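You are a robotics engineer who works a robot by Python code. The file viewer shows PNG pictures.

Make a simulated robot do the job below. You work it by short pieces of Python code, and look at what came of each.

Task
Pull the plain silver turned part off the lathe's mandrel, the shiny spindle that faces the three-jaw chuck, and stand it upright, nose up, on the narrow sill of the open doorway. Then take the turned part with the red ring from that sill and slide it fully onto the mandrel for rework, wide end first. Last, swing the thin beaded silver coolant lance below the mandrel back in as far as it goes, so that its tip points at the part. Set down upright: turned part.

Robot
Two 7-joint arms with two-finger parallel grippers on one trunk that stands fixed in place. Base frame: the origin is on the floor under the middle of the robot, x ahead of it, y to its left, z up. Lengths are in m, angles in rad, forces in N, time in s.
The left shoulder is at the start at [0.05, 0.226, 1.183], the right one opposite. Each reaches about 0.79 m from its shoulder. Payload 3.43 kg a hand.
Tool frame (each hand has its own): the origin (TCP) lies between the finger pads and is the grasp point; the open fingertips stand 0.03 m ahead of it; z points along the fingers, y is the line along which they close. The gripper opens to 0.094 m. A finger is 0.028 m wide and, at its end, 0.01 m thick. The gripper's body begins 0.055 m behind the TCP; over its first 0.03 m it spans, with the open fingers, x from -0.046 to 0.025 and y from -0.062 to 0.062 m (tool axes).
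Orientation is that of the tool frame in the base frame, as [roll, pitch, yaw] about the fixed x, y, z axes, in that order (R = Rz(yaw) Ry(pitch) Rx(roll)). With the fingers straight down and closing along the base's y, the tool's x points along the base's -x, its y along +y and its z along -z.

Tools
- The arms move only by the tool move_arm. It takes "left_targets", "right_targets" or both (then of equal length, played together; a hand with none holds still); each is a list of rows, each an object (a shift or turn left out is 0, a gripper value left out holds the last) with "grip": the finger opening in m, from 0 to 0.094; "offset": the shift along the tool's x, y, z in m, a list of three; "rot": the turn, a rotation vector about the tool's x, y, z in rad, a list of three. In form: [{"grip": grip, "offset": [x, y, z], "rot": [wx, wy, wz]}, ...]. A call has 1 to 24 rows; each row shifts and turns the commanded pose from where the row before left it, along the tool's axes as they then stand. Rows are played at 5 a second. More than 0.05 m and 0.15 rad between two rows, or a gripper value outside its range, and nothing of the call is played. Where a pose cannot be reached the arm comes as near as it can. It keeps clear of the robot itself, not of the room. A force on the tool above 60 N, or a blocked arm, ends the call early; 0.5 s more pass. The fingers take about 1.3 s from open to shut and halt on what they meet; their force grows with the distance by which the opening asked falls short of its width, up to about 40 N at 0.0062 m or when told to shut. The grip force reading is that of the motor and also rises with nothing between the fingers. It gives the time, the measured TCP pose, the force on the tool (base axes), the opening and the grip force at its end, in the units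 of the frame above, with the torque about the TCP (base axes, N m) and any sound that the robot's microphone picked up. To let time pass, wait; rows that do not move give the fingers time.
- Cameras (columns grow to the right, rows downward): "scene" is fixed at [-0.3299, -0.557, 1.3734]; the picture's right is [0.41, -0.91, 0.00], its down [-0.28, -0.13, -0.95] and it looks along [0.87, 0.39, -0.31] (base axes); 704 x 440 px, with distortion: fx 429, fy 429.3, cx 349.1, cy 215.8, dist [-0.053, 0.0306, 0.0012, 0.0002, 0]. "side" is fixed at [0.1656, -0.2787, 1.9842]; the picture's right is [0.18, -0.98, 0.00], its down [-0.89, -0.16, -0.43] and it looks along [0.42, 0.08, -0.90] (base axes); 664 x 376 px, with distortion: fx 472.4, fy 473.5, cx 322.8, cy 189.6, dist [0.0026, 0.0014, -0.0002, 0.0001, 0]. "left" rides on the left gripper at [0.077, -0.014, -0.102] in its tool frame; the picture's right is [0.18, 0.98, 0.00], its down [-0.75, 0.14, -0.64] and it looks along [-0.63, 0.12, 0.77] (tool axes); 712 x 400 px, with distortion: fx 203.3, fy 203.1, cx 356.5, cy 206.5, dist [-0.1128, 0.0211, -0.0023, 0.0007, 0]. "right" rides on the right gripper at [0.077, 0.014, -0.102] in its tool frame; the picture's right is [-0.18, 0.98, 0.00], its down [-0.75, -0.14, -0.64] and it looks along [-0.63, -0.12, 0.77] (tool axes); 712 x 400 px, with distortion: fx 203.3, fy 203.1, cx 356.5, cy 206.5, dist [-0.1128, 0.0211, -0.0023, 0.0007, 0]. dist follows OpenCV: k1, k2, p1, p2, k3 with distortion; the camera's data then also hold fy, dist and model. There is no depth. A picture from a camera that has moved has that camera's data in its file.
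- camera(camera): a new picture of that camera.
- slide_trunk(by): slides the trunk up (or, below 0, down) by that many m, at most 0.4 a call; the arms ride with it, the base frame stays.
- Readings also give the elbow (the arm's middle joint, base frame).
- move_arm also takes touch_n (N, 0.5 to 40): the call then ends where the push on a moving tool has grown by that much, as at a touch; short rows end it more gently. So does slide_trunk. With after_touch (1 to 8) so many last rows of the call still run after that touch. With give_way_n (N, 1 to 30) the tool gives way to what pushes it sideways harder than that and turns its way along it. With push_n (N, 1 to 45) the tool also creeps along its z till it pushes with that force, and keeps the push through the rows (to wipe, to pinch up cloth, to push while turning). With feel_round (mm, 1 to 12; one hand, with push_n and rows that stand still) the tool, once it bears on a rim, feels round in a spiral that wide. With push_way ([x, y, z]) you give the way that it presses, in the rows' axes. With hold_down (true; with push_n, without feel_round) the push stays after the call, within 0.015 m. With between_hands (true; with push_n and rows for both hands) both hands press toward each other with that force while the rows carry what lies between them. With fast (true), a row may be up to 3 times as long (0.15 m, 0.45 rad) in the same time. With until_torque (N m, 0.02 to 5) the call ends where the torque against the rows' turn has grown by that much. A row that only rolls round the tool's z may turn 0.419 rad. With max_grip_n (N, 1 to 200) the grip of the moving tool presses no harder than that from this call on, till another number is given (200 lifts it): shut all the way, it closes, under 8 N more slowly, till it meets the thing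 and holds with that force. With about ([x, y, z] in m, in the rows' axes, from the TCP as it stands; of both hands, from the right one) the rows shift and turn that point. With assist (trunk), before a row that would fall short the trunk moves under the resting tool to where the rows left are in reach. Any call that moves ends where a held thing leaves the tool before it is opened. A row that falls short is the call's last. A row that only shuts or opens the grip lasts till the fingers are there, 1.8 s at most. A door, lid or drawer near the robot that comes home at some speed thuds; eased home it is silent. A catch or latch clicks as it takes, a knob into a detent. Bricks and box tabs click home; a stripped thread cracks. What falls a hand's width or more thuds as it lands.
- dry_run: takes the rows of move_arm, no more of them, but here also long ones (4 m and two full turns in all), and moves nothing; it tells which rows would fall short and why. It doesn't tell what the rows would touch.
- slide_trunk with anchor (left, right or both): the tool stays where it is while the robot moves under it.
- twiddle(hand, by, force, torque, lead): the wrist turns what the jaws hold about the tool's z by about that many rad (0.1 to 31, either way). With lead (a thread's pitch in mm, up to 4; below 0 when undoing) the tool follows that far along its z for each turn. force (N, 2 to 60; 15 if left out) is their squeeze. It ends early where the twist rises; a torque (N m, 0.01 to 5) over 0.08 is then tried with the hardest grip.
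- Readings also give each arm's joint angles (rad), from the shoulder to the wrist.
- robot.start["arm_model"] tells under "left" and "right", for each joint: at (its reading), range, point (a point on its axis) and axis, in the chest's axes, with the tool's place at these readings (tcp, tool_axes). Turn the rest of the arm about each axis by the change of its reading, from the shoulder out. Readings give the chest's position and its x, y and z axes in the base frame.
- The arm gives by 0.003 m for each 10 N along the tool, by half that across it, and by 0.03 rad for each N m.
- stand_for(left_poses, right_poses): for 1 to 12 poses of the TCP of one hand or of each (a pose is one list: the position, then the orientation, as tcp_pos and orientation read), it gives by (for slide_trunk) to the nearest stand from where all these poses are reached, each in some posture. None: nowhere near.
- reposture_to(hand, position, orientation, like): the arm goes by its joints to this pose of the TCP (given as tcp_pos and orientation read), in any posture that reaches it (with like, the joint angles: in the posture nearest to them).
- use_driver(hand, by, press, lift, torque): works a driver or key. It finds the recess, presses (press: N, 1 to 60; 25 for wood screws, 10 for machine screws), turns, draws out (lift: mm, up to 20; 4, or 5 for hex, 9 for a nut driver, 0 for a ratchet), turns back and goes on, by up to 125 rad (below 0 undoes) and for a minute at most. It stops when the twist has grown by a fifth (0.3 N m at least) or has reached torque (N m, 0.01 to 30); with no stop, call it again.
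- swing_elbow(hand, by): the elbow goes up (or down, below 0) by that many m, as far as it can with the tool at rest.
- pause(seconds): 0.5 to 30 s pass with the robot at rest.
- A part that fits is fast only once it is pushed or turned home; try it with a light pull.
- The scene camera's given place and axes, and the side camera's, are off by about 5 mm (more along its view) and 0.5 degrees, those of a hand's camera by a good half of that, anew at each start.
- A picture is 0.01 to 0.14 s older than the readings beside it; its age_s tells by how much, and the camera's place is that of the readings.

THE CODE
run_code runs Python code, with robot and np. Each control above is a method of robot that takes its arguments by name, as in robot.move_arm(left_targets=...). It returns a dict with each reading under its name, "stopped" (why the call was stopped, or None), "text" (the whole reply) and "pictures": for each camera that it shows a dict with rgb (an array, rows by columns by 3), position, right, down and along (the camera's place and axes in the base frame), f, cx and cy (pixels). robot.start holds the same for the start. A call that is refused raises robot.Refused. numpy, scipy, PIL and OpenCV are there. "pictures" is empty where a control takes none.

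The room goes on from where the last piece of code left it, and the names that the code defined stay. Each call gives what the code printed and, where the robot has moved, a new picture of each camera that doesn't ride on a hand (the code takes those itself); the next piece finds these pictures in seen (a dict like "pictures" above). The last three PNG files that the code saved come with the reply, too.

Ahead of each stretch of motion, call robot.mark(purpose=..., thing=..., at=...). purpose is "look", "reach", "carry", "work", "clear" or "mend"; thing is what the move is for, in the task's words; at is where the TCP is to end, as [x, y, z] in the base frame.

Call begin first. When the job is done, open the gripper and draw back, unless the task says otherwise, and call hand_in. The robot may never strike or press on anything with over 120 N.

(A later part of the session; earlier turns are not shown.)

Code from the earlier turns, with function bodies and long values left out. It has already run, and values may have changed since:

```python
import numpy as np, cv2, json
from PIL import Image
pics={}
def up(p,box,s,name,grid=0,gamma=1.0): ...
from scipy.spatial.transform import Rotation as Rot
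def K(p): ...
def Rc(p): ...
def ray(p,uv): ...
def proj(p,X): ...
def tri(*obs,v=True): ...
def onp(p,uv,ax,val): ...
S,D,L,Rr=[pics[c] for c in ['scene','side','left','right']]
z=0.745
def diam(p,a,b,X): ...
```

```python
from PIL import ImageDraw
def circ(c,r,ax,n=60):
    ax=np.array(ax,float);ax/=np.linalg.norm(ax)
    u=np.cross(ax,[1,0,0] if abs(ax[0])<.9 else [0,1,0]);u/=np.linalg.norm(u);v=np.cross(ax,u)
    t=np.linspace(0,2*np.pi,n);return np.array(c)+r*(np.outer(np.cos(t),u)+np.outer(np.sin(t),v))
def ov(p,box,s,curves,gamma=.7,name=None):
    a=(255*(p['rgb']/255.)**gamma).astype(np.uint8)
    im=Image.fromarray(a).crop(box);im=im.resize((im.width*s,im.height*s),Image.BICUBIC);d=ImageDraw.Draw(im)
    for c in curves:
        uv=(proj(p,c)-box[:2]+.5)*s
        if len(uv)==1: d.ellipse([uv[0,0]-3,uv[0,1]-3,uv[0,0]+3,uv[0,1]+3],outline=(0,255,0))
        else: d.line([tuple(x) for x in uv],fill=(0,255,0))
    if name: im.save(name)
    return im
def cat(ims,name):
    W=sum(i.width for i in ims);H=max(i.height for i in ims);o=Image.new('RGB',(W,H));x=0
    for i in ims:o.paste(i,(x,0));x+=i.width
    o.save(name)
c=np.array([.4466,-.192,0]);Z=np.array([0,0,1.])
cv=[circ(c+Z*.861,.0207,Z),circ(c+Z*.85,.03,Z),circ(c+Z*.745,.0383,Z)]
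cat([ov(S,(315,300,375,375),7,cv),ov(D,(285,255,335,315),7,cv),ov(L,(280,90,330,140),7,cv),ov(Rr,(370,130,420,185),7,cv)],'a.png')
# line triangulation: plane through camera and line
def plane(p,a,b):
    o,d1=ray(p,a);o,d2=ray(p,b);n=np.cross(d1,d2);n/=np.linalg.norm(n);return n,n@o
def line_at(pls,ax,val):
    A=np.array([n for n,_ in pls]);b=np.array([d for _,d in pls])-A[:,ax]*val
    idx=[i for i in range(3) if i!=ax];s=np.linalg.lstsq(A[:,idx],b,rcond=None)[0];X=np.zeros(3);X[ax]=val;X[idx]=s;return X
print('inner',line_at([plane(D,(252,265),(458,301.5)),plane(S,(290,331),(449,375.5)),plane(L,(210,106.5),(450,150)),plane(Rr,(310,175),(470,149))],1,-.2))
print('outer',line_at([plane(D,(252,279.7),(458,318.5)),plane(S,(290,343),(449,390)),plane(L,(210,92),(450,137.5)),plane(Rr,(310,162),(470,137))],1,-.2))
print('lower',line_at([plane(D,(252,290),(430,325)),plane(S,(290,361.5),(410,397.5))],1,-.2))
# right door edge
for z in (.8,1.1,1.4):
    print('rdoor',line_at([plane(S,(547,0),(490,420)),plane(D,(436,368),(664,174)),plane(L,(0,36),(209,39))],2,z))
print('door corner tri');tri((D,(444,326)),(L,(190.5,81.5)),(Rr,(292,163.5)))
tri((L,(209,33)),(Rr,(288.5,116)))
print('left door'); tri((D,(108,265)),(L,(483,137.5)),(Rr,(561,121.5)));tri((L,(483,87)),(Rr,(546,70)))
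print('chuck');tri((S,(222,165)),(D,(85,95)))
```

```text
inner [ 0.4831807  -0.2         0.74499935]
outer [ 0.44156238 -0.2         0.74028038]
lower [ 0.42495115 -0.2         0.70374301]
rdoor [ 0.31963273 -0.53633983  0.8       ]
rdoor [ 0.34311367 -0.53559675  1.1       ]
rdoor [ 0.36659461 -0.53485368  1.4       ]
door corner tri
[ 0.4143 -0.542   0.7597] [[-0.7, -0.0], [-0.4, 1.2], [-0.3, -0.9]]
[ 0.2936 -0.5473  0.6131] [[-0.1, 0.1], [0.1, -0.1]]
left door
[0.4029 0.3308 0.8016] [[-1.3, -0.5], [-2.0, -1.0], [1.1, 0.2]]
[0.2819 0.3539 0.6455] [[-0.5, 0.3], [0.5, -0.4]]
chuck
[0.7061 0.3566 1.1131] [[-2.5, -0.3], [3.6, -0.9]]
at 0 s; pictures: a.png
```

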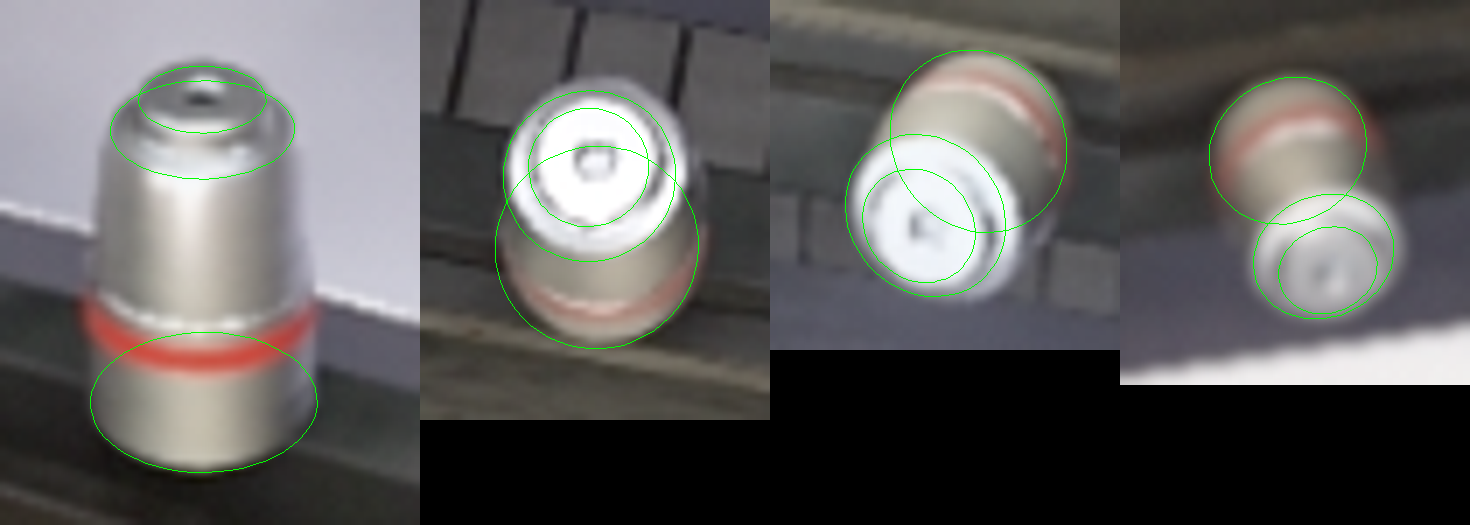

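```python
from scipy.optimize import least_squares
from scipy.spatial.transform import Slerp
AM=robot.start['arm_model']['right']
def fk(q,chest=np.array([0,0,1.1835])):
    R=np.eye(3);t=np.zeros(3);pts=[]
    for i in range(7):
        p=np.array(AM['point'][i]);a=np.array(AM['axis'][i]);pts.append(R@p+t+chest)
        Ri=Rot.from_rotvec(a/np.linalg.norm(a)*(q[i]-AM['at'][i])).as_matrix()
        t=R@(p-Ri@p)+t;R=R@Ri
    return R@np.array(AM['tcp'])+t+chest,R@np.array(AM['tool_axes']).T,pts
rng=np.array(AM['range'])
def ik(p,R,q0,w=0.01,chest=np.array([0,0,1.1835])):
    def f(q):
        P,RR,_=fk(q,chest);return np.r_[P-p,0.3*Rot.from_matrix(RR@R.T).as_rotvec(),w*0.1*(q-q0)]
    s=least_squares(f,np.clip(q0,rng[:,0]+1e-3,rng[:,1]-1e-3),bounds=(rng[:,0],rng[:,1]));return s.x,np.linalg.norm(s.fun[:6])
def frame(z,x):
    z=np.array(z,float);z/=np.linalg.norm(z);x=np.array(x,float);x-=z*(x@z);x/=np.linalg.norm(x);return np.c_[x,np.cross(z,x),z]
st=robot.start
def pose(r): return np.array(r['right_tcp_pos']),Rot.from_euler('xyz',r['right_orientation']).as_matrix()
def rows_from(p0,R0,poses,grips=None):
    rows=[]
    for i,(p,R) in enumerate(poses):
        d={'offset':(R0.T@(p-p0)).tolist(),'rot':Rot.from_matrix(R0.T@R).as_rotvec().tolist()}
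        if grips is not None and grips[i] is not None: d['grip']=grips[i]
        rows.append(d);p0,R0=p,R
    return rows
def lin(p0,R0,p1,R1,n):
    sl=Slerp([0,1],Rot.from_matrix([R0,R1]));return [(p0+(p1-p0)*t,sl(t).as_matrix()) for t in np.linspace(0,1,n+1)[1:]]
a=np.radians(15)
Rm=frame([np.cos(a),-np.sin(a),0],[0,1,0]);Rs=frame([np.cos(a),0,-np.sin(a)],[0,0,1])
p0,R0=pose(st);q=np.array(st['right_joint angles'])
G=np.array([.725,-.405,1.094])
way=[(G-Rm[:,2]*.11,Rm),(G,Rm),(G+[0,.13,0],Rm),(np.array([.458,-.31,.86]),Rs),(np.array([.458,-.31,.785]),Rs),(np.array([.36,-.31,.81]),Rs),(np.array([.36,-.19,.81]),Rs),(np.array([.447,-.19,.785]),Rs)]
pp,RR=p0,R0
for p,R in way:
    for pi,Ri in lin(pp,RR,p,R,12):
        q,e=ik(pi,Ri,q)
    print(p.round(3),q.round(2),round(e,4),fk(q)[2][3].round(3));pp,RR=p,R
print(Rot.from_matrix(R0.T@Rm).magnitude())
print(robot.dry_run(right_targets=rows_from(p0,R0,way))['text'])
```

```text
[ 0.619 -0.377  1.094] [ 0.76 -0.4   0.82  1.77 -2.86  0.76 -2.56] 0.0067 [ 0.256 -0.12   0.986]
[ 0.725 -0.405  1.094] [ 1.17 -0.29  1.18  1.2  -2.84  0.55 -2.96] 0.0 [ 0.326 -0.156  1.074]
[ 0.725 -0.275  1.094] [ 0.92 -0.4   0.75  1.23 -2.86  0.31 -2.64] 0.029 [ 0.286 -0.119  1.023]
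[ 0.458 -0.31   0.86 ] [-0.06 -0.4   0.64  1.97 -2.33  0.8  -1.15] 0.0 [ 0.05  -0.119  0.898]
[ 0.458 -0.31   0.785] [-0.09 -0.32  0.63  1.7  -2.04  0.64 -1.44] 0.0 [ 0.041 -0.14   0.891]
[ 0.36 -0.31  0.81] [-0.38 -0.4   0.64  1.99 -1.9   0.73 -1.45] 0.0 [-0.04  -0.118  0.913]
[ 0.36 -0.19  0.81] [-0.61 -0.4   0.15  2.03 -1.99  0.3  -1.47] 0.0 [-0.095 -0.11   0.942]
[ 0.447 -0.19   0.785] [-0.29 -0.4   0.24  1.76 -2.16  0.3  -1.35] 0.0 [-0.011 -0.113  0.907]
2.2526031353287426
right hand would fall short: row 2, 3, 4, 5, 6, 7, 8 (row 2: joint 1, 2 at its end (1 is at the shoulder); short by 0.013 m and 0.0 rad; another posture of the arm reaches the last pose; with assist the robot looks for a place from which the rows are in reach)
at 0 s; pictures: scene, side
```

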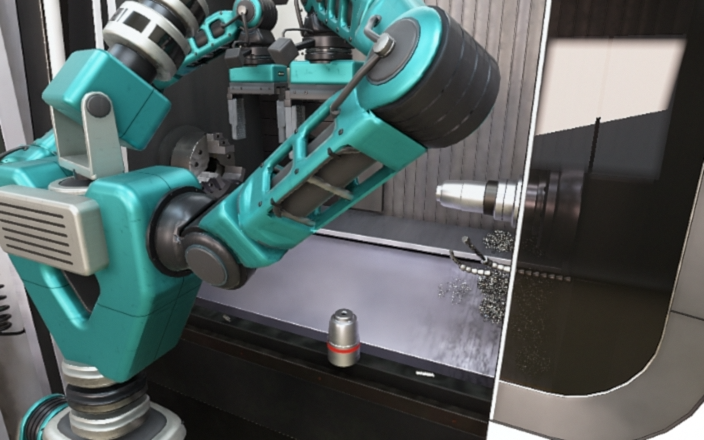

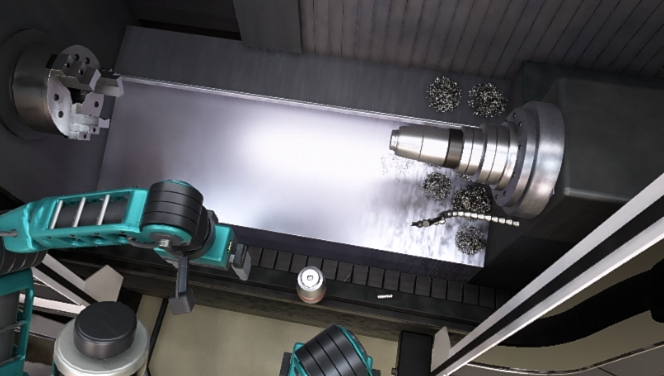

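```python
q0=np.array(st['right_joint angles'])
Ppre=G-Rm[:,2]*.12
for qs in ([.6,.1,0,1.6,0,-.7,0.5],[.5,.5,0,1.6,0,-.7,0.5],[.3,.8,0,1.6,0,-.7,0.5],[.3,1.1,0,1.6,0,-.7,0.5],[.5,.5,0,1.6,2.5,.7,-2.5]):
    q,e=ik(Ppre,Rm,np.array(qs));print('PRE',q.round(2),round(e,4),fk(q)[2][3].round(3))
    for t in np.linspace(0,1,6):
        P,RR,pts=fk(q0+(q-q0)*t);print('    ',P.round(2),'z',RR[:,2].round(2),'elb',pts[3].round(2),'wr',pts[5].round(2))
    pp,RR=Ppre,Rm
    for p,R in way[1:]:
        for pi,Ri in lin(pp,RR,p,R,8):
            q,e=ik(pi,Ri,q)
        print('  ',p.round(3),q.round(2),round(e,4),fk(q)[2][3].round(3));pp,RR=p,R
```

```text
PRE [ 0.57 -0.21  0.53  1.82  0.14 -0.73  1.02] 0.0 [ 0.226 -0.171  0.941]
     [ 0.21 -0.28  1.29] z [ 0.  0. -1.] elb [ 0.01 -0.46  1.37] wr [ 0.21 -0.28  1.48]
     [ 0.26 -0.24  1.34] z [ 0.22  0.83 -0.52] elb [ 0.05 -0.52  1.24] wr [ 0.22 -0.39  1.44]
     [ 0.29 -0.31  1.44] z [0.23 0.87 0.44] elb [ 0.1  -0.52  1.11] wr [ 0.25 -0.47  1.36]
     [ 0.36 -0.47  1.43] z [0.3  0.15 0.94] elb [ 0.16 -0.44  1.  ] wr [ 0.3  -0.49  1.25]
     [ 0.49 -0.53  1.27] z [ 0.63 -0.47  0.62] elb [ 0.21 -0.32  0.94] wr [ 0.37 -0.44  1.15]
     [ 0.61 -0.37  1.09] z [ 0.97 -0.26  0.  ] elb [ 0.23 -0.17  0.94] wr [ 0.43 -0.32  1.09]
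   [ 0.725 -0.405  1.094] [ 0.87 -0.03  0.53  1.2   0.16 -0.45  1.01] 0.0 [ 0.294 -0.225  1.001]
   [ 0.725 -0.275  1.094] [ 0.88 -0.4   0.61  1.3  -0.23 -0.37  1.08] 0.0 [ 0.279 -0.117  1.015]
   [ 0.458 -0.31   0.86 ] [-0.05 -0.4   0.64  1.97  0.81 -0.81  1.99] 0.0 [ 0.051 -0.119  0.898]
   [ 0.458 -0.31   0.785] [-0.08 -0.33  0.63  1.7   1.1  -0.65  1.7 ] 0.0 [ 0.041 -0.139  0.892]
   [ 0.36 -0.31  0.81] [-0.38 -0.4   0.64  1.99  1.24 -0.73  1.69] 0.0 [-0.04  -0.118  0.913]
   [ 0.36 -0.19  0.81] [-0.61 -0.4   0.15  2.03  1.15 -0.3   1.68] 0.0 [-0.095 -0.11   0.942]
   [ 0.447 -0.19   0.785] [-0.29 -0.4   0.24  1.76  0.98 -0.3   1.79] 0.0 [-0.011 -0.113  0.907]
PRE [ 0.53 -0.14  0.45  1.82  0.11 -0.72  1.16] 0.0 [ 0.218 -0.193  0.932]
     [ 0.21 -0.28  1.29] z [ 0.  0. -1.] elb [ 0.01 -0.46  1.37] wr [ 0.21 -0.28  1.48]
     [ 0.26 -0.24  1.34] z [ 0.22  0.81 -0.54] elb [ 0.05 -0.52  1.25] wr [ 0.22 -0.39  1.44]
     [ 0.31 -0.3   1.43] z [0.26 0.88 0.39] elb [ 0.1  -0.52  1.12] wr [ 0.26 -0.47  1.36]
     [ 0.38 -0.45  1.42] z [0.36 0.21 0.91] elb [ 0.15 -0.45  1.01] wr [ 0.31 -0.49  1.25]
     [ 0.5  -0.51  1.27] z [ 0.67 -0.4   0.63] elb [ 0.2  -0.33  0.94] wr [ 0.37 -0.44  1.15]
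     [ 0.61 -0.37  1.09] z [ 0.97 -0.26  0.  ] elb [ 0.22 -0.19  0.93] wr [ 0.43 -0.32  1.09]
   [ 0.725 -0.405  1.094] [ 0.85  0.02  0.45  1.2   0.12 -0.45  1.14] 0.0 [ 0.289 -0.239  0.996]
   [ 0.725 -0.275  1.094] [ 0.85 -0.37  0.54  1.3  -0.28 -0.38  1.2 ] 0.0 [ 0.278 -0.126  1.008]
   [ 0.458 -0.31   0.86 ] [-0.05 -0.4   0.64  1.97  0.81 -0.81  1.99] 0.0 [ 0.051 -0.119  0.898]
   [ 0.458 -0.31   0.785] [-0.08 -0.33  0.63  1.7   1.1  -0.65  1.7 ] 0.0 [ 0.041 -0.139  0.892]
   [ 0.36 -0.31  0.81] [-0.38 -0.4   0.64  1.99  1.24 -0.73  1.69] 0.0 [-0.04  -0.118  0.913]
   [ 0.36 -0.19  0.81] [-0.61 -0.4   0.15  2.03  1.15 -0.3   1.68] 0.0 [-0.095 -0.11   0.942]
   [ 0.447 -0.19   0.785] [-0.29 -0.4   0.24  1.76  0.98 -0.3   1.79] 0.0 [-0.011 -0.113  0.907]
PRE [ 0.5  -0.07  0.38  1.82  0.08 -0.71  1.28] 0.0 [ 0.211 -0.213  0.925]
     [ 0.21 -0.28  1.29] z [ 0.  0. -1.] elb [ 0.01 -0.46  1.37] wr [ 0.21 -0.28  1.48]
     [ 0.27 -0.24  1.33] z [ 0.22  0.8  -0.56] elb [ 0.04 -0.52  1.25] wr [ 0.23 -0.39  1.44]
     [ 0.32 -0.29  1.42] z [0.28 0.89 0.35] elb [ 0.09 -0.52  1.12] wr [ 0.26 -0.46  1.36]
     [ 0.39 -0.43  1.42] z [0.4  0.27 0.88] elb [ 0.15 -0.46  1.01] wr [ 0.32 -0.48  1.25]
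     [ 0.51 -0.5   1.27] z [ 0.7  -0.34  0.63] elb [ 0.19 -0.35  0.94] wr [ 0.38 -0.43  1.15]
     [ 0.61 -0.37  1.09] z [ 0.97 -0.26  0.  ] elb [ 0.21 -0.21  0.93] wr [ 0.43 -0.32  1.09]
   [ 0.725 -0.405  1.094] [ 0.83  0.06  0.37  1.2   0.09 -0.44  1.26] 0.0 [ 0.285 -0.252  0.992]
   [ 0.725 -0.275  1.094] [ 0.83 -0.32  0.47  1.3  -0.34 -0.39  1.33] 0.0 [ 0.276 -0.138  1.   ]
   [ 0.458 -0.31   0.86 ] [-0.05 -0.4   0.64  1.97  0.81 -0.81  1.99] 0.0 [ 0.051 -0.119  0.898]
   [ 0.458 -0.31   0.785] [-0.08 -0.33  0.63  1.7   1.1  -0.65  1.7 ] 0.0 [ 0.041 -0.139  0.892]
   [ 0.36 -0.31  0.81] [-0.38 -0.4   0.64  1.99  1.24 -0.73  1.69] 0.0 [-0.04  -0.118  0.913]
   [ 0.36 -0.19  0.81] [-0.61 -0.4   0.15  2.03  1.15 -0.3   1.68] 0.0 [-0.095 -0.11   0.942]
   [ 0.447 -0.19   0.785] [-0.29 -0.4   0.24  1.76  0.98 -0.3   1.79] 0.0 [-0.011 -0.113  0.907]
PRE [ 0.47 -0.01  0.33  1.82  0.05 -0.71  1.38] 0.0 [ 0.206 -0.23   0.922]
     [ 0.21 -0.28  1.29] z [ 0.  0. -1.] elb [ 0.01 -0.46  1.37] wr [ 0.21 -0.28  1.48]
     [ 0.27 -0.24  1.33] z [ 0.22  0.79 -0.57] elb [ 0.04 -0.52  1.25] wr [ 0.23 -0.39  1.44]
     [ 0.32 -0.29  1.42] z [0.3  0.9  0.31] elb [ 0.09 -0.52  1.13] wr [ 0.27 -0.46  1.36]
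     [ 0.4  -0.42  1.41] z [0.43 0.31 0.85] elb [ 0.14 -0.46  1.02] wr [ 0.32 -0.48  1.25]
     [ 0.51 -0.49  1.27] z [ 0.72 -0.3   0.63] elb [ 0.18 -0.36  0.94] wr [ 0.38 -0.43  1.15]
     [ 0.61 -0.37  1.09] z [ 0.97 -0.26  0.  ] elb [ 0.21 -0.23  0.92] wr [ 0.43 -0.32  1.09]
   [ 0.725 -0.405  1.094] [ 0.81  0.1   0.31  1.2   0.06 -0.44  1.36] 0.0 [ 0.282 -0.262  0.99 ]
   [ 0.725 -0.275  1.094] [ 0.81 -0.29  0.41  1.3  -0.38 -0.41  1.43] 0.0 [ 0.275 -0.148  0.994]
   [ 0.458 -0.31   0.86 ] [-0.05 -0.4   0.64  1.97  0.81 -0.81  1.99] 0.0 [ 0.051 -0.119  0.898]
   [ 0.458 -0.31   0.785] [-0.08 -0.33  0.63  1.7   1.1  -0.65  1.7 ] 0.0 [ 0.041 -0.139  0.892]
   [ 0.36 -0.31  0.81] [-0.38 -0.4   0.64  1.99  1.24 -0.73  1.69] 0.0 [-0.04  -0.118  0.913]
   [ 0.36 -0.19  0.81] [-0.61 -0.4   0.15  2.03  1.15 -0.3   1.68] 0.0 [-0.095 -0.11   0.942]
   [ 0.447 -0.19   0.785] [-0.29 -0.4   0.24  1.76  0.98 -0.3   1.79] 0.0 [-0.011 -0.113  0.907]
PRE [ 0.65  0.97 -0.66  1.82  2.86  0.86 -0.24] 0.0004 [ 0.173 -0.469  1.048]
     [ 0.21 -0.28  1.29] z [ 0.  0. -1.] elb [ 0.01 -0.46  1.37] wr [ 0.21 -0.28  1.48]
     [ 0.18 -0.22  1.34] z [-0.39  0.76 -0.52] elb [ 0.02 -0.5   1.3 ] wr [ 0.25 -0.37  1.43]
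     [ 0.21 -0.28  1.45] z [-0.48  0.75  0.46] elb [ 0.05 -0.53  1.23] wr [ 0.3  -0.43  1.36]
     [ 0.33 -0.43  1.45] z [-0.09  0.06  0.99] elb [ 0.08 -0.53  1.16] wr [ 0.35 -0.44  1.27]
     [ 0.5  -0.49  1.3 ] z [ 0.56 -0.46  0.69] elb [ 0.13 -0.51  1.1 ] wr [ 0.39 -0.4   1.17]
     [ 0.61 -0.37  1.09] z [ 0.97 -0.26  0.  ] elb [ 0.17 -0.47  1.05] wr [ 0.43 -0.32  1.09]
   [ 0.725 -0.405  1.094] [ 1.07  0.78 -0.99  1.2   2.84  0.57 -0.12] 0.0 [ 0.256 -0.427  1.083]
   [ 0.725 -0.275  1.094] [ 1.08  0.57 -1.03  1.3   2.78  0.86 -0.16] 0.0 [ 0.289 -0.375  1.067]
   [ 0.458 -0.31   0.86 ] [-0.25  0.77 -0.29  1.97  2.5   0.49  1.36] 0.0 [ 0.013 -0.434  0.965]
   [ 0.458 -0.31   0.785] [-0.27  0.49 -0.18  1.7   2.17  0.22  1.45] 0.0 [-0.002 -0.366  0.918]
   [ 0.36 -0.31  0.81] [-0.65  0.41  0.02  1.99  2.04  0.15  1.48] 0.0 [-0.102 -0.347  0.949]
   [ 0.36 -0.19  0.81] [-0.57  0.23 -0.28  2.03  1.95  0.37  1.3 ] 0.0 [-0.094 -0.289  0.923]
   [ 0.447 -0.19   0.785] [-0.26  0.23 -0.32  1.76  2.1   0.37  1.24] 0.0 [-0.008 -0.288  0.891]
at 0 s; pictures: none, as the robot has not moved
```

```python
from scipy.optimize import minimize
HS=np.array([[0,.055,.02,.02],[0,-.055,.02,.02],[0,.055,-.02,.022],[0,-.055,-.02,.022],[-.01,.04,-.08,.045],[-.01,-.04,-.08,.045],[0,0,-.14,.045],[.085,.014,-.11,.035],[0,0,-.19,.055]])
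def spheres(q):
    P,R,pts=fk(q);s=[np.r_[P+R@h[:3],h[3]] for h in HS]
    for t in (0,.33,.66): s.append(np.r_[pts[3]+(pts[5]-pts[3])*t,.065 if t==0 else .05])
    return np.array(s),P,R
Pl=np.array(st['left_tcp_pos']);Rl=Rot.from_euler('xyz',st['left_orientation']).as_matrix()
OB=[np.r_[Pl+Rl@(h[:3]*[1,-1,1]),h[3]] for h in HS]+[np.array([.03,0,1.42,.11]),np.array([0,0,1.1,.15])]
OB=np.array(OB)
def clear(s):
    d1=(np.linalg.norm(s[:,None,:3]-OB[None,:,:3],axis=2)-s[:,None,3]-OB[None,:,3]).min()
    dx=np.maximum(np.maximum(.30-s[:,0],s[:,0]-.43),0);dy=np.maximum(s[:,1]+.53,0)
    return d1,(np.hypot(dx,dy)-s[:,3]).min()
def ev(qs,n=10):
    Ls=0;Lz=0;c=[9,9];pv=None
    for qa,qb in zip(qs[:-1],qs[1:]):
        for t in np.linspace(0,1,n):
            s,P,R=spheres(qa+(qb-qa)*t);c=np.minimum(c,clear(s))
            if pv is not None: Ls+=np.linalg.norm(P-pv[0]);Lz+=np.linalg.norm(R[:,2]-pv[1][:,2])
            pv=(P,R)
    return Ls,Lz,c
qe,_=ik(Ppre,Rm,np.array([.4,.3,0,1.8,0,-.7,1.9]));print(qe.round(2),ev([q0,qe]))
def cost(qm):
    Ls,Lz,c=ev([q0,qm,qe],7);return Ls+.1*Lz+30*(np.maximum(.07-c,0)**2).sum()*10+.002*(np.sum((qm-q0)**2)+np.sum((qm-qe)**2))
s=minimize(cost,(q0+qe)/2,method='L-BFGS-B',bounds=[(a_+.1,b_-.1) for a_,b_ in rng],options={'maxiter':40})
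qm=s.x;print(qm.round(2),ev([q0,qm,qe]))
for qa,qb in ((q0,qm),(qm,qe)):
    for t in np.linspace(0,1,6):
        P,RR,pts=fk(qa+(qb-qa)*t);print('    ',P.round(2),'z',RR[:,2].round(2),'x',RR[:,0].round(2),'elb',pts[3].round(2),'wr',pts[5].round(2))
```

```text
[ 0.41  0.32  0.07  1.82 -0.1  -0.71  1.9 ] (np.float64(0.6957462112355358), np.float64(3.6956261434899904), array([0.03978888, 0.01348674]))
[-0.41  0.75  0.35  2.23 -0.03  1.09  0.29] (np.float64(0.5328761971814192), np.float64(4.090401144568259), array([0.06661578, 0.06522809]))
     [ 0.21 -0.28  1.29] z [ 0.  0. -1.] x [-1. -0. -0.] elb [ 0.01 -0.46  1.37] wr [ 0.21 -0.28  1.48]
     [ 0.23 -0.26  1.24] z [-0.16  0.43 -0.89] x [-0.86  0.37  0.34] elb [ 0.05 -0.51  1.3 ] wr [ 0.26 -0.34  1.41]
     [ 0.24 -0.23  1.22] z [-0.28  0.77 -0.57] x [-0.38  0.45  0.81] elb [ 0.07 -0.53  1.21] wr [ 0.29 -0.38  1.33]
     [ 0.25 -0.22  1.21] z [-0.29  0.95 -0.12] x [0.33 0.21 0.92] elb [ 0.06 -0.52  1.12] wr [ 0.31 -0.4   1.23]
     [ 0.27 -0.23  1.19] z [-0.14  0.93  0.34] x [ 0.89 -0.03  0.46] elb [ 0.03 -0.49  1.04] wr [ 0.29 -0.41  1.13]
     [ 0.29 -0.25  1.17] z [0.13 0.73 0.67] x [ 0.97  0.06 -0.25] elb [-0.02 -0.44  0.98] wr [ 0.26 -0.39  1.05]
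     [ 0.29 -0.25  1.17] z [0.13 0.73 0.67] x [ 0.97  0.06 -0.25] elb [-0.02 -0.44  0.98] wr [ 0.26 -0.39  1.05]
     [ 0.37 -0.28  1.18] z [0.45 0.55 0.7 ] x [ 0.81  0.09 -0.59] elb [ 0.01 -0.42  0.95] wr [ 0.29 -0.39  1.04]
     [ 0.45 -0.32  1.17] z [0.7  0.3  0.65] x [ 0.58  0.3  -0.76] elb [ 0.05 -0.39  0.93] wr [ 0.32 -0.38  1.04]
     [ 0.52 -0.36  1.15] z [0.86 0.04 0.51] x [ 0.37  0.62 -0.69] elb [ 0.09 -0.37  0.92] wr [ 0.35 -0.37  1.05]
     [ 0.57 -0.38  1.12] z [ 0.95 -0.15  0.28] x [ 0.26  0.88 -0.4 ] elb [ 0.14 -0.35  0.92] wr [ 0.39 -0.35  1.07]
     [ 0.61 -0.37  1.09] z [ 0.97 -0.26 -0.  ] x [ 0.26  0.97 -0.  ] elb [ 0.18 -0.32  0.93] wr [ 0.43 -0.32  1.09]
at 0 s; pictures: none, as the robot has not moved
```

```python
def cost(qm):
    Ls,Lz,c=ev([q0,qm,qe],6);return Ls+.25*Lz+300*(np.maximum(.06-c,0)**2).sum()+.002*(np.sum((qm-q0)**2)+np.sum((qm-qe)**2))
res=[]
for ini in ([0,1.0,0,1.9,-.6,0.3,-.5],[.2,1.5,0,1.9,-1.2,0.8,-1],[-.3,1.3,0.2,2.0,-.8,.8,-1]):
    s=minimize(cost,np.array(ini,float),method='L-BFGS-B',bounds=[(a_+.1,b_-.1) for a_,b_ in rng],options={'maxiter':30})
    res.append((s.fun,s.x));print(s.fun,s.x.round(2),ev([q0,s.x,qe]))
qm=min(res,key=lambda r:r[0])[1]
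for qa,qb in ((q0,qm),(qm,qe)):
    for t in np.linspace(0,1,6):
        P,RR,pts=fk(qa+(qb-qa)*t);print('    ',P.round(2),'z',RR[:,2].round(2),'x',RR[:,0].round(2),'elb',pts[3].round(2),'wr',pts[5].round(2))
```

```text
1.2777646418638082 [ 0.29  1.72 -0.76  2.16 -1.17 -0.57 -0.61] (np.float64(0.5855050710570703), np.float64(2.6131079769991867), array([0.06011755, 0.05051739]))
1.277239083930327 [ 0.33  1.67 -0.82  2.14 -1.14 -0.66 -0.76] (np.float64(0.5833491714498027), np.float64(2.6002816858402613), array([0.05817836, 0.05336305]))
1.2763284786937865 [ 0.31  1.68 -0.8   2.14 -1.15 -0.64 -0.75] (np.float64(0.5829702430559135), np.float64(2.6029929699405434), array([0.05860197, 0.05161994]))
     [ 0.21 -0.28  1.29] z [ 0.  0. -1.] x [-1. -0. -0.] elb [ 0.01 -0.46  1.37] wr [ 0.21 -0.28  1.48]
     [ 0.31 -0.27  1.25] z [ 0.25  0.34 -0.91] x [-0.87  0.49 -0.05] elb [ 0.02 -0.48  1.34] wr [ 0.26 -0.33  1.42]
     [ 0.4  -0.28  1.21] z [ 0.52  0.51 -0.69] x [-0.57  0.81  0.16] elb [ 0.03 -0.5   1.31] wr [ 0.3  -0.38  1.34]
     [ 0.46 -0.31  1.17] z [ 0.75  0.5  -0.42] x [-0.27  0.82  0.5 ] elb [ 0.04 -0.52  1.28] wr [ 0.31 -0.41  1.25]
     [ 0.49 -0.34  1.13] z [ 0.91  0.38 -0.16] x [-0.1   0.58  0.81] elb [ 0.05 -0.52  1.24] wr [ 0.31 -0.42  1.16]
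     [ 0.48 -0.37  1.09] z [0.97 0.21 0.09] x [-0.13  0.19  0.97] elb [ 0.06 -0.53  1.21] wr [ 0.29 -0.41  1.07]
     [ 0.48 -0.37  1.09] z [0.97 0.21 0.09] x [-0.13  0.19  0.97] elb [ 0.06 -0.53  1.21] wr [ 0.29 -0.41  1.07]
     [ 0.52 -0.36  1.12] z [0.97 0.09 0.23] x [-0.12 -0.67  0.74] elb [ 0.09 -0.52  1.13] wr [ 0.33 -0.37  1.08]
     [ 0.55 -0.36  1.14] z [ 0.95 -0.07  0.29] x [-0.03 -0.99 -0.12] elb [ 0.11 -0.5   1.06] wr [ 0.37 -0.35  1.09]
     [ 0.57 -0.37  1.15] z [ 0.95 -0.2   0.25] x [ 0.13 -0.46 -0.88] elb [ 0.14 -0.45  1.  ] wr [ 0.39 -0.33  1.1 ]
     [ 0.59 -0.38  1.13] z [ 0.95 -0.28  0.14] x [ 0.26  0.48 -0.84] elb [ 0.16 -0.39  0.96] wr [ 0.41 -0.33  1.1 ]
     [ 0.61 -0.37  1.09] z [ 0.97 -0.26 -0.  ] x [ 0.26  0.97 -0.  ] elb [ 0.18 -0.32  0.93] wr [ 0.43 -0.32  1.09]
at 0 s; pictures: none, as the robot has not moved
```

```python
a=np.radians(10);b=np.radians(28)
Rm=frame([np.cos(a)*np.cos(b),-np.sin(a),-np.cos(a)*np.sin(b)],[0,-1,0]);Rs=frame([np.cos(a),0,-np.sin(a)],[0,0,-1])
Ppre=G-Rm[:,2]*.11
way=[(Ppre,Rm),(G,Rm),(G+[0,.13,0],Rm),(np.array([.458,-.31,.86]),Rs),(np.array([.458,-.31,.785]),Rs),(np.array([.36,-.31,.81]),Rs),(np.array([.36,-.19,.81]),Rs),(np.array([.447,-.19,.785]),Rs)]
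for qs in ([.6,.3,0,1.6,0,-1,-1.5],[.6,.8,-.5,1.6,0.3,-1,-1.3],[.8,1.1,-1,1.6,0.5,-1,-1.0],[1.4,1.2,-1.5,1.6,0.8,-1,-1.0]):
    q,e=ik(Ppre,Rm,np.array(qs));print('PRE',q.round(2),round(e,4),fk(q)[2][3].round(3),ev([q0,q]))
    for t in np.linspace(0,1,6):
        P,RR,pts=fk(q0+(q-q0)*t);print('    ',P.round(2),'z',RR[:,2].round(2),'x',RR[:,0].round(2),'elb',pts[3].round(2),'wr',pts[5].round(2))
    pp,RR=Ppre,Rm
    for p,R in way[1:]:
        for pi,Ri in lin(pp,RR,p,R,8):
            q,e=ik(pi,Ri,q)
        print('  ',p.round(3),q.round(2),round(e,4),fk(q)[2][3].round(3));pp,RR=p,R
```

```text
PRE [ 0.84  0.37  0.06  1.65  0.2  -1.41 -1.57] 0.0 [ 0.273 -0.337  1.009] (np.float64(0.9446411721357284), np.float64(4.495975753468551), array([ 0.05245312, -0.045     ]))
     [ 0.21 -0.28  1.29] z [ 0.  0. -1.] x [-1. -0. -0.] elb [ 0.01 -0.46  1.37] wr [ 0.21 -0.28  1.48]
     [ 0.28 -0.23  1.37] z [ 0.34  0.81 -0.48] x [-0.94  0.29 -0.17] elb [ 0.03 -0.52  1.27] wr [ 0.22 -0.38  1.46]
     [ 0.34 -0.32  1.49] z [0.46 0.75 0.47] x [-0.89  0.41  0.21] elb [ 0.08 -0.53  1.17] wr [ 0.25 -0.46  1.4 ]
     [ 0.43 -0.48  1.48] z [0.59 0.01 0.81] x [-0.8  -0.05  0.59] elb [ 0.14 -0.5   1.09] wr [ 0.32 -0.49  1.33]
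     [ 0.55 -0.54  1.32] z [ 0.85 -0.45  0.29] x [-0.53 -0.69  0.5 ] elb [ 0.21 -0.43  1.03] wr [ 0.39 -0.45  1.26]
     [ 0.63 -0.39  1.14] z [ 0.87 -0.17 -0.46] x [-0.15 -0.98  0.08] elb [ 0.27 -0.34  1.01] wr [ 0.46 -0.35  1.23]
   [ 0.725 -0.405  1.094] [ 1.    0.33  0.    1.1   0.18 -1.03 -1.64] 0.0 [ 0.303 -0.323  1.045]
   [ 0.725 -0.275  1.094] [ 0.96  0.12 -0.12  1.24 -0.07 -1.13 -1.41] 0.0 [ 0.309 -0.26   1.028]
   [ 0.458 -0.31   0.86 ] [-0.2  -0.18  0.43  1.92  0.97 -0.54 -1.07] 0.0 [ 0.007 -0.179  0.886]
   [ 0.458 -0.31   0.785] [-0.21 -0.1   0.37  1.65  1.48 -0.38 -1.55] 0.0 [ 0.004 -0.203  0.883]
   [ 0.36 -0.31  0.81] [-0.52 -0.17  0.42  1.94  1.59 -0.45 -1.61] 0.0 [-0.083 -0.181  0.913]
   [ 0.36 -0.19  0.81] [-0.6  -0.4   0.17  1.97  1.62 -0.32 -1.92] 0.0 [-0.093 -0.11   0.941]
   [ 0.447 -0.19   0.785] [-0.3  -0.34  0.2   1.71  1.5  -0.24 -1.81] 0.0 [-0.016 -0.129  0.902]
PRE [ 0.9   0.75 -0.35  1.65  0.48 -1.28 -1.19] 0.0 [ 0.239 -0.428  1.058] (np.float64(0.8396191809626266), np.float64(4.035003936522557), array([ 0.034971  , -0.02877064]))
     [ 0.21 -0.28  1.29] z [ 0.  0. -1.] x [-1. -0. -0.] elb [ 0.01 -0.46  1.37] wr [ 0.21 -0.28  1.48]
     [ 0.28 -0.23  1.35] z [ 0.29  0.79 -0.54] x [-0.94  0.33 -0.02] elb [ 0.02 -0.51  1.29] wr [ 0.23 -0.38  1.46]
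     [ 0.36 -0.29  1.46] z [0.5  0.81 0.3 ] x [-0.83  0.33  0.46] elb [ 0.06 -0.53  1.21] wr [ 0.27 -0.45  1.4 ]
     [ 0.46 -0.43  1.46] z [0.72 0.22 0.66] x [-0.62 -0.23  0.75] elb [ 0.11 -0.52  1.14] wr [ 0.33 -0.47  1.33]
     [ 0.58 -0.48  1.32] z [ 0.94 -0.23  0.25] x [-0.33 -0.8   0.5 ] elb [ 0.17 -0.49  1.09] wr [ 0.4  -0.44  1.27]
     [ 0.63 -0.39  1.14] z [ 0.87 -0.17 -0.46] x [-0.15 -0.98  0.08] elb [ 0.24 -0.43  1.06] wr [ 0.46 -0.35  1.23]
   [ 0.725 -0.405  1.094] [ 1.06  0.57 -0.44  1.1   0.43 -0.95 -1.34] 0.0 [ 0.286 -0.382  1.073]
   [ 0.725 -0.275  1.094] [ 1.05  0.38 -0.54  1.24  0.18 -1.12 -1.09] 0.0 [ 0.307 -0.329  1.057]
   [ 0.458 -0.31   0.86 ] [-0.31  0.2   0.14  1.92  0.48 -0.24 -0.26] 0.0 [-0.023 -0.288  0.894]
   [ 0.458 -0.31   0.785] [-0.28  0.27  0.01  1.65  0.52  0.03 -0.25] 0.0 [-0.013 -0.307  0.897]
   [ 0.36 -0.31  0.81] [-0.63  0.28  0.09  1.94  0.53  0.09 -0.24] 0.0 [-0.107 -0.31   0.937]
   [ 0.36 -0.19  0.81] [-0.62 -0.09 -0.06  1.97  0.34  0.05 -0.45] 0.0 [-0.11  -0.198  0.926]
   [ 0.447 -0.19   0.785] [-0.32 -0.11 -0.02  1.71  0.34  0.01 -0.45] 0.0 [-0.026 -0.193  0.89 ]
PRE [ 1.13  0.99 -0.8   1.65  0.64 -1.13 -0.93] 0.0 [ 0.219 -0.471  1.12 ] (np.float64(0.765406370000159), np.float64(3.7379436637975068), array([ 0.03278524, -0.01297786]))
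     [ 0.21 -0.28  1.29] z [ 0.  0. -1.] x [-1. -0. -0.] elb [ 0.01 -0.46  1.37] wr [ 0.21 -0.28  1.48]
     [ 0.28 -0.23  1.34] z [ 0.26  0.77 -0.58] x [-0.92  0.38  0.08] elb [ 0.01 -0.5   1.3 ] wr [ 0.23 -0.38  1.45]
     [ 0.37 -0.29  1.44] z [0.51 0.84 0.2 ] x [-0.73  0.3   0.61] elb [ 0.04 -0.53  1.23] wr [ 0.27 -0.45  1.4 ]
     [ 0.48 -0.4   1.43] z [0.78 0.34 0.53] x [-0.44 -0.32  0.84] elb [ 0.09 -0.53  1.17] wr [ 0.33 -0.47  1.33]
     [ 0.59 -0.45  1.31] z [ 0.98 -0.08  0.18] x [-0.16 -0.86  0.49] elb [ 0.15 -0.51  1.13] wr [ 0.4  -0.43  1.27]
     [ 0.63 -0.39  1.14] z [ 0.87 -0.17 -0.46] x [-0.15 -0.98  0.08] elb [ 0.22 -0.47  1.12] wr [ 0.46 -0.35  1.23]
   [ 0.725 -0.405  1.094] [ 1.21  0.73 -0.86  1.1   0.61 -0.85 -1.12] 0.0 [ 0.277 -0.416  1.112]
   [ 0.725 -0.275  1.094] [ 1.21  0.54 -0.92  1.24  0.37 -1.05 -0.85] 0.0 [ 0.306 -0.368  1.101]
   [ 0.458 -0.31   0.86 ] [-0.33  0.34  0.03  1.92 -0.08 -0.21  0.43] 0.0 [-0.023 -0.329  0.907]
   [ 0.458 -0.31   0.785] [-0.28  0.25  0.03  1.65 -0.13  0.03  0.39] 0.0 [-0.013 -0.302  0.896]
   [ 0.36 -0.31  0.81] [-0.63  0.23  0.12  1.94 -0.13  0.08  0.39] 0.0 [-0.108 -0.297  0.933]
   [ 0.36 -0.19  0.81] [-0.62 -0.12 -0.04  1.97 -0.31  0.05  0.19] 0.0 [-0.11  -0.19   0.927]
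   [ 0.447 -0.19   0.785] [-0.32 -0.11 -0.01  1.71 -0.31  0.01  0.2 ] 0.0 [-0.026 -0.192  0.891]
PRE [ 1.52  1.09 -1.34  1.65  0.75 -0.98 -0.73] 0.0 [ 0.207 -0.487  1.179] (np.float64(0.6967472983125148), np.float64(3.543643441951473), array([ 0.04167045, -0.01042122]))
     [ 0.21 -0.28  1.29] z [ 0.  0. -1.] x [-1. -0. -0.] elb [ 0.01 -0.46  1.37] wr [ 0.21 -0.28  1.48]
     [ 0.28 -0.24  1.34] z [ 0.25  0.76 -0.6 ] x [-0.89  0.42  0.16] elb [ 0.  -0.5  1.3] wr [ 0.23 -0.39  1.45]
     [ 0.37 -0.3   1.41] z [0.52 0.84 0.14] x [-0.64  0.27  0.73] elb [ 0.03 -0.52  1.24] wr [ 0.27 -0.46  1.39]
     [ 0.49 -0.39  1.4 ] z [0.79 0.41 0.45] x [-0.27 -0.42  0.87] elb [ 0.08 -0.53  1.19] wr [ 0.33 -0.47  1.32]
     [ 0.6  -0.42  1.29] z [0.99 0.03 0.12] x [-0.02 -0.9   0.44] elb [ 0.14 -0.52  1.17] wr [ 0.41 -0.43  1.26]
     [ 0.63 -0.39  1.14] z [ 0.87 -0.17 -0.46] x [-0.15 -0.98  0.08] elb [ 0.21 -0.49  1.18] wr [ 0.46 -0.35  1.23]
   [ 0.725 -0.405  1.094] [ 1.46  0.81 -1.38  1.1   0.79 -0.72 -0.9 ] 0.0 [ 0.272 -0.433  1.164]
   [ 0.725 -0.275  1.094] [ 1.46  0.63 -1.39  1.24  0.56 -0.95 -0.6 ] 0.0 [ 0.306 -0.389  1.16 ]
   [ 0.458 -0.31   0.86 ] [ 0.02  1.05 -0.79  1.93 -0.99 -0.75  1.97] 0.0 [ 0.068 -0.482  1.02 ]
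   [ 0.458 -0.31   0.785] [ 0.03  0.89 -0.84  1.65 -1.28 -0.71  2.19] 0.0 [ 0.07  -0.452  0.98 ]
   [ 0.36 -0.31  0.81] [-0.23  1.08 -0.85  1.94 -1.33 -0.94  2.22] 0.0 [ 0.027 -0.487  1.028]
   [ 0.36 -0.19  0.81] [-0.16  0.75 -0.95  1.97 -1.28 -1.    1.83] 0.0 [ 0.025 -0.421  0.951]
   [ 0.447 -0.19   0.785] [ 0.05  0.63 -0.92  1.71 -1.19 -0.84  1.85] 0.0 [ 0.076 -0.391  0.929]
at 0 s; pictures: none, as the robot has not moved
```

```python
a=np.radians(10);b=np.radians(22)
Rm=frame([np.cos(a)*np.cos(b),-np.sin(a),-np.cos(a)*np.sin(b)],[0,-1,0])
Ppre=G-Rm[:,2]*.105
qe,e=ik(Ppre,Rm,np.array([.6,.7,-.4,1.6,0.3,-1,-1.3]));print(qe.round(2),Ppre,fk(qe)[2][3])
def cost(qm):
    Ls,Lz,c=ev([q0,qm,qe],6);return Ls+.2*Lz+300*(np.maximum(.06-c,0)**2).sum()+.003*(np.sum((qm-q0)**2)+np.sum((qm-qe)**2))
res=[]
for ini in ([0,1.0,0,1.9,-.6,0.3,-1.5],[.3,1.6,-.8,2.1,-1.1,-0.6,-1],[.6,1.3,-.6,1.7,-1.2,.3,-1.5]):
    s=minimize(cost,np.array(ini,float),method='L-BFGS-B',bounds=[(a_+.1,b_-.1) for a_,b_ in rng],options={'maxiter':30})
    res.append((s.fun,s.x));print(s.fun,s.x.round(2),ev([q0,s.x,qe]))
qm=min(res,key=lambda r:r[0])[1]
for qa,qb in ((q0,qm),(qm,qe)):
    for t in np.linspace(0,1,6):
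        P,RR,pts=fk(qa+(qb-qa)*t);print('    ',P.round(2),'z',RR[:,2].round(2),'x',RR[:,0].round(2),'elb',pts[3].round(2),'wr',pts[5].round(2))
```

```text
[ 0.77  0.71 -0.25  1.69  0.38 -1.16 -1.19] [ 0.62912473 -0.38676694  1.13273613] [ 0.2264357  -0.42061022  1.03002165]
1.3607402707143943 [-0.08  1.   -0.05  2.07 -0.8   0.23 -1.45] (np.float64(0.6220501928515952), np.float64(3.3336644682022003), array([0.04381236, 0.04753457]))
1.2158997907207152 [ 0.89  1.76 -1.27  2.41 -0.68 -0.52 -2.29] (np.float64(0.6004475588138741), np.float64(2.8618990536986266), array([0.04820464, 0.0560032 ]))
1.2176949549984712 [ 0.91  1.77 -1.3   2.41 -0.73 -0.53 -1.58] (np.float64(0.6018821414947719), np.float64(2.8592247618612254), array([0.0539827 , 0.05599748]))
     [ 0.21 -0.28  1.29] z [ 0.  0. -1.] x [-1. -0. -0.] elb [ 0.01 -0.46  1.37] wr [ 0.21 -0.28  1.48]
     [ 0.28 -0.26  1.24] z [ 0.19  0.38 -0.91] x [-0.97  0.21 -0.11] elb [ 0.   -0.48  1.34] wr [ 0.24 -0.33  1.42]
     [ 0.34 -0.26  1.21] z [ 0.42  0.6  -0.68] x [-0.87  0.47 -0.13] elb [ 0.   -0.5   1.31] wr [ 0.26 -0.37  1.34]
     [ 0.4  -0.27  1.18] z [ 0.66  0.63 -0.41] x [-0.71  0.7  -0.05] elb [ 0.   -0.51  1.27] wr [ 0.27 -0.39  1.26]
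     [ 0.43 -0.29  1.15] z [ 0.85  0.5  -0.19] x [-0.49  0.87  0.11] elb [ 0.01 -0.52  1.24] wr [ 0.27 -0.39  1.18]
     [ 0.43 -0.32  1.1 ] z [ 0.97  0.25 -0.06] x [-0.22  0.94  0.27] elb [ 0.02 -0.53  1.21] wr [ 0.25 -0.36  1.11]
     [ 0.43 -0.32  1.1 ] z [ 0.97  0.25 -0.06] x [-0.22  0.94  0.27] elb [ 0.02 -0.53  1.21] wr [ 0.25 -0.36  1.11]
     [ 0.49 -0.33  1.15] z [0.99 0.12 0.08] x [-0.14  0.74  0.66] elb [ 0.07 -0.53  1.18] wr [ 0.3  -0.35  1.13]
     [ 0.54 -0.35  1.18] z [ 0.99 -0.05  0.14] x [-0.12  0.32  0.94] elb [ 0.12 -0.52  1.14] wr [ 0.35 -0.34  1.16]
     [ 0.58 -0.37  1.2 ] z [ 0.98 -0.21  0.07] x [-0.12 -0.25  0.96] elb [ 0.16 -0.5   1.1 ] wr [ 0.39 -0.33  1.18]
     [ 0.61 -0.39  1.18] z [ 0.95 -0.27 -0.12] x [-0.13 -0.76  0.64] elb [ 0.2  -0.46  1.06] wr [ 0.43 -0.34  1.2 ]
     [ 0.63 -0.39  1.13] z [ 0.91 -0.17 -0.37] x [-0.16 -0.98  0.07] elb [ 0.23 -0.42  1.03] wr [ 0.46 -0.35  1.2 ]
at 0 s; pictures: none, as the robot has not moved
```

```python
qm=res[2][1]
def eul(R): return Rot.from_matrix(R).as_euler('xyz').tolist()
def show(r):
    print('stopped',r['stopped'],'t',r['clock'],'pos',r['right_tcp_pos'],'ori',r['right_orientation'],'F',r['right_wrist_force'],'T',r['right_ft_torque'],'w',r['right_width'],'gf',r['right_grasp_force'],'q',r['right_joint angles'],'elb',r['right_elbow'],'chest',r['chest position'])
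Pv,Rv,_=fk(qm)
robot.mark(purpose='reach',thing='plain silver turned part',at=G.tolist())
r=robot.reposture_to(hand='right',position=Pv.tolist(),orientation=eul(Rv),like=qm.tolist());print(r['text'])
def hp(name='h.png',s=2,gamma=.8):
    p=robot.camera(camera='right')['pictures']['right'];up(p,(0,0,712,400),s,name,50,gamma);return p
H1=hp()
```

```text
clock: 3.6
left_tcp_pos: [0.3404, -0.0673, 1.2874]
left_orientation: [-3.14, -0.001, -3.139]
left_wrist_force: [0.6, 0.3, -0.3]
left_ft_torque: [0.02, -0.03, -0.03]
left_width: 0.0939
left_grasp_force: 0.0
left_joint angles: [2.164, -0.024, -1.292, 1.262, -1.042, 1.955, -1.663]
left_elbow: [0.2995, 0.2005, 1.3562]
right_tcp_pos: [0.4283, -0.3195, 1.0981]
right_orientation: [1.662, -0.947, 1.74]
right_wrist_force: [-0.3, -0.2, 0.0]
right_ft_torque: [0.05, 0.0, -0.03]
right_width: 0.0938
right_grasp_force: 0.0
right_joint angles: [0.831, 1.775, -1.236, 2.416, -0.754, -0.546, -1.552]
right_elbow: [0.0233, -0.528, 1.2174]
trunk travel left (down, up): [-0.211, 0.056]
chest position: [-0.0002, -0.0004, 1.1832]
chest axes: [[1.0, 0.0, 0.0], [0.0, 1.0, 0.0], [0.0, 0.0, 1.0]]
at 4 s; pictures: scene, side, h.png
```

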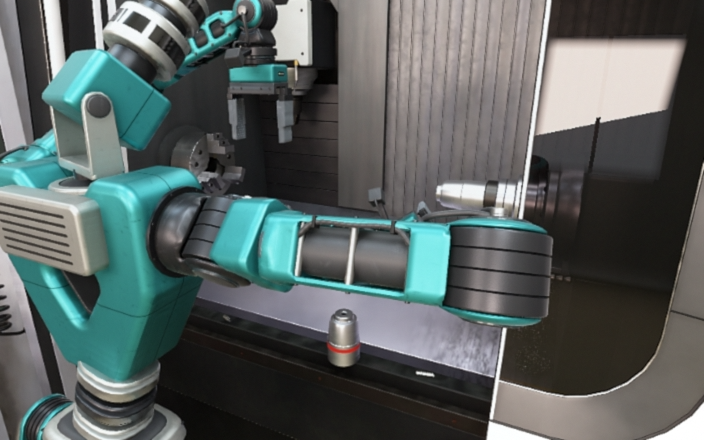

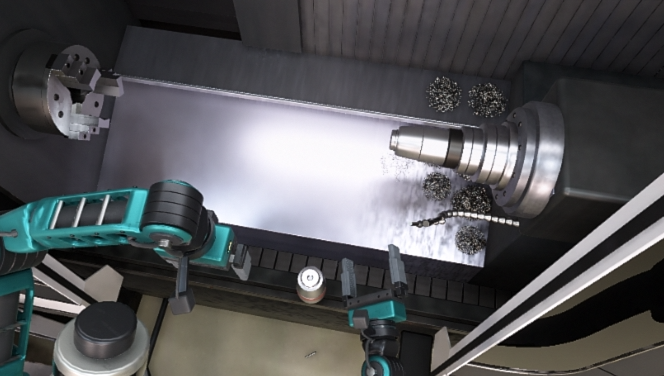

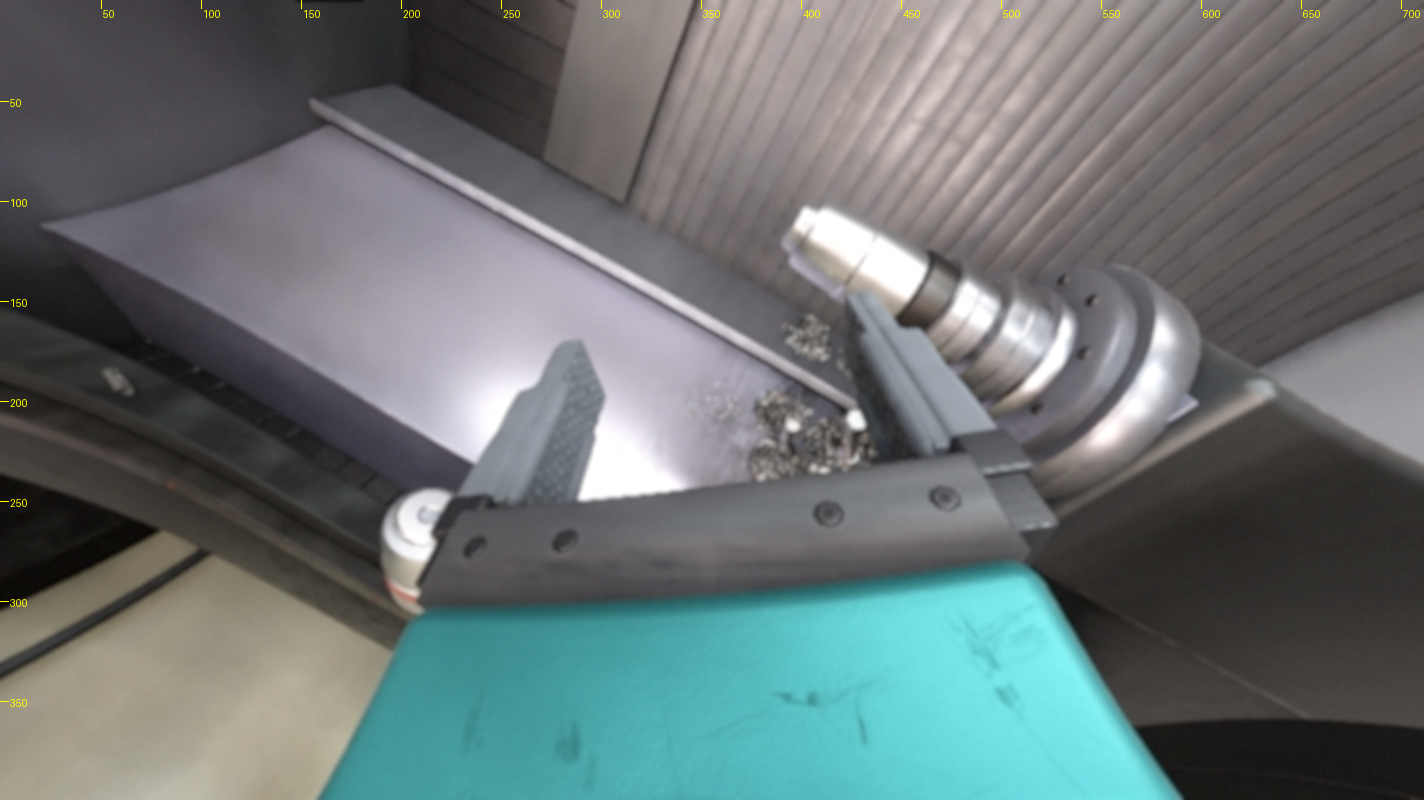

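```python
Y=np.array([0,1.,0])
def mand(x,z,y0=-.4457): return [circ([x,y0,z],.04,Y),circ([x,y0+.055,z],.0383,Y),circ([x,y0+.109,z],.03,Y),circ([x,y0+.121,z],.0207,Y)]
ov(H1,(360,80,530,240),7,mand(.725,1.094)+[np.array([[.5626,-.4281,1.0392]]),np.array([[.5713,-.3993,1.0033]])],1,'a.png')
qn=np.array(r['right_joint angles'])
knob=np.array([.5626,-.4281,1.0392])
for t in np.linspace(0,1,9):
    s,P,R=spheres(qn+(qe-qn)*t);print(P.round(3),np.round(clear(s),3),(np.linalg.norm(s[:,:3]-knob,axis=1)-s[:,3]).min().round(3),(np.hypot(s[:,0]-.725,s[:,2]-1.094)-s[:,3]-.04).min().round(3))
```

```text
[ 0.428 -0.319  1.099] [0.15 0.11] 0.135 0.208
[ 0.468 -0.328  1.128] [0.155 0.099] 0.123 0.177
[ 0.504 -0.339  1.155] [0.172 0.085] 0.12 0.15
[ 0.534 -0.353  1.178] [0.175 0.08 ] 0.117 0.13
[ 0.56  -0.368  1.191] [0.165 0.064] 0.105 0.113
[ 0.582 -0.383  1.193] [0.162 0.056] 0.094 0.09
[ 0.601 -0.393  1.183] [0.166 0.058] 0.081 0.066
[ 0.616 -0.396  1.162] [0.176 0.058] 0.06 0.047
[ 0.629 -0.387  1.133] [0.192 0.067] 0.051 0.04
at 4 s; pictures: a.png
```

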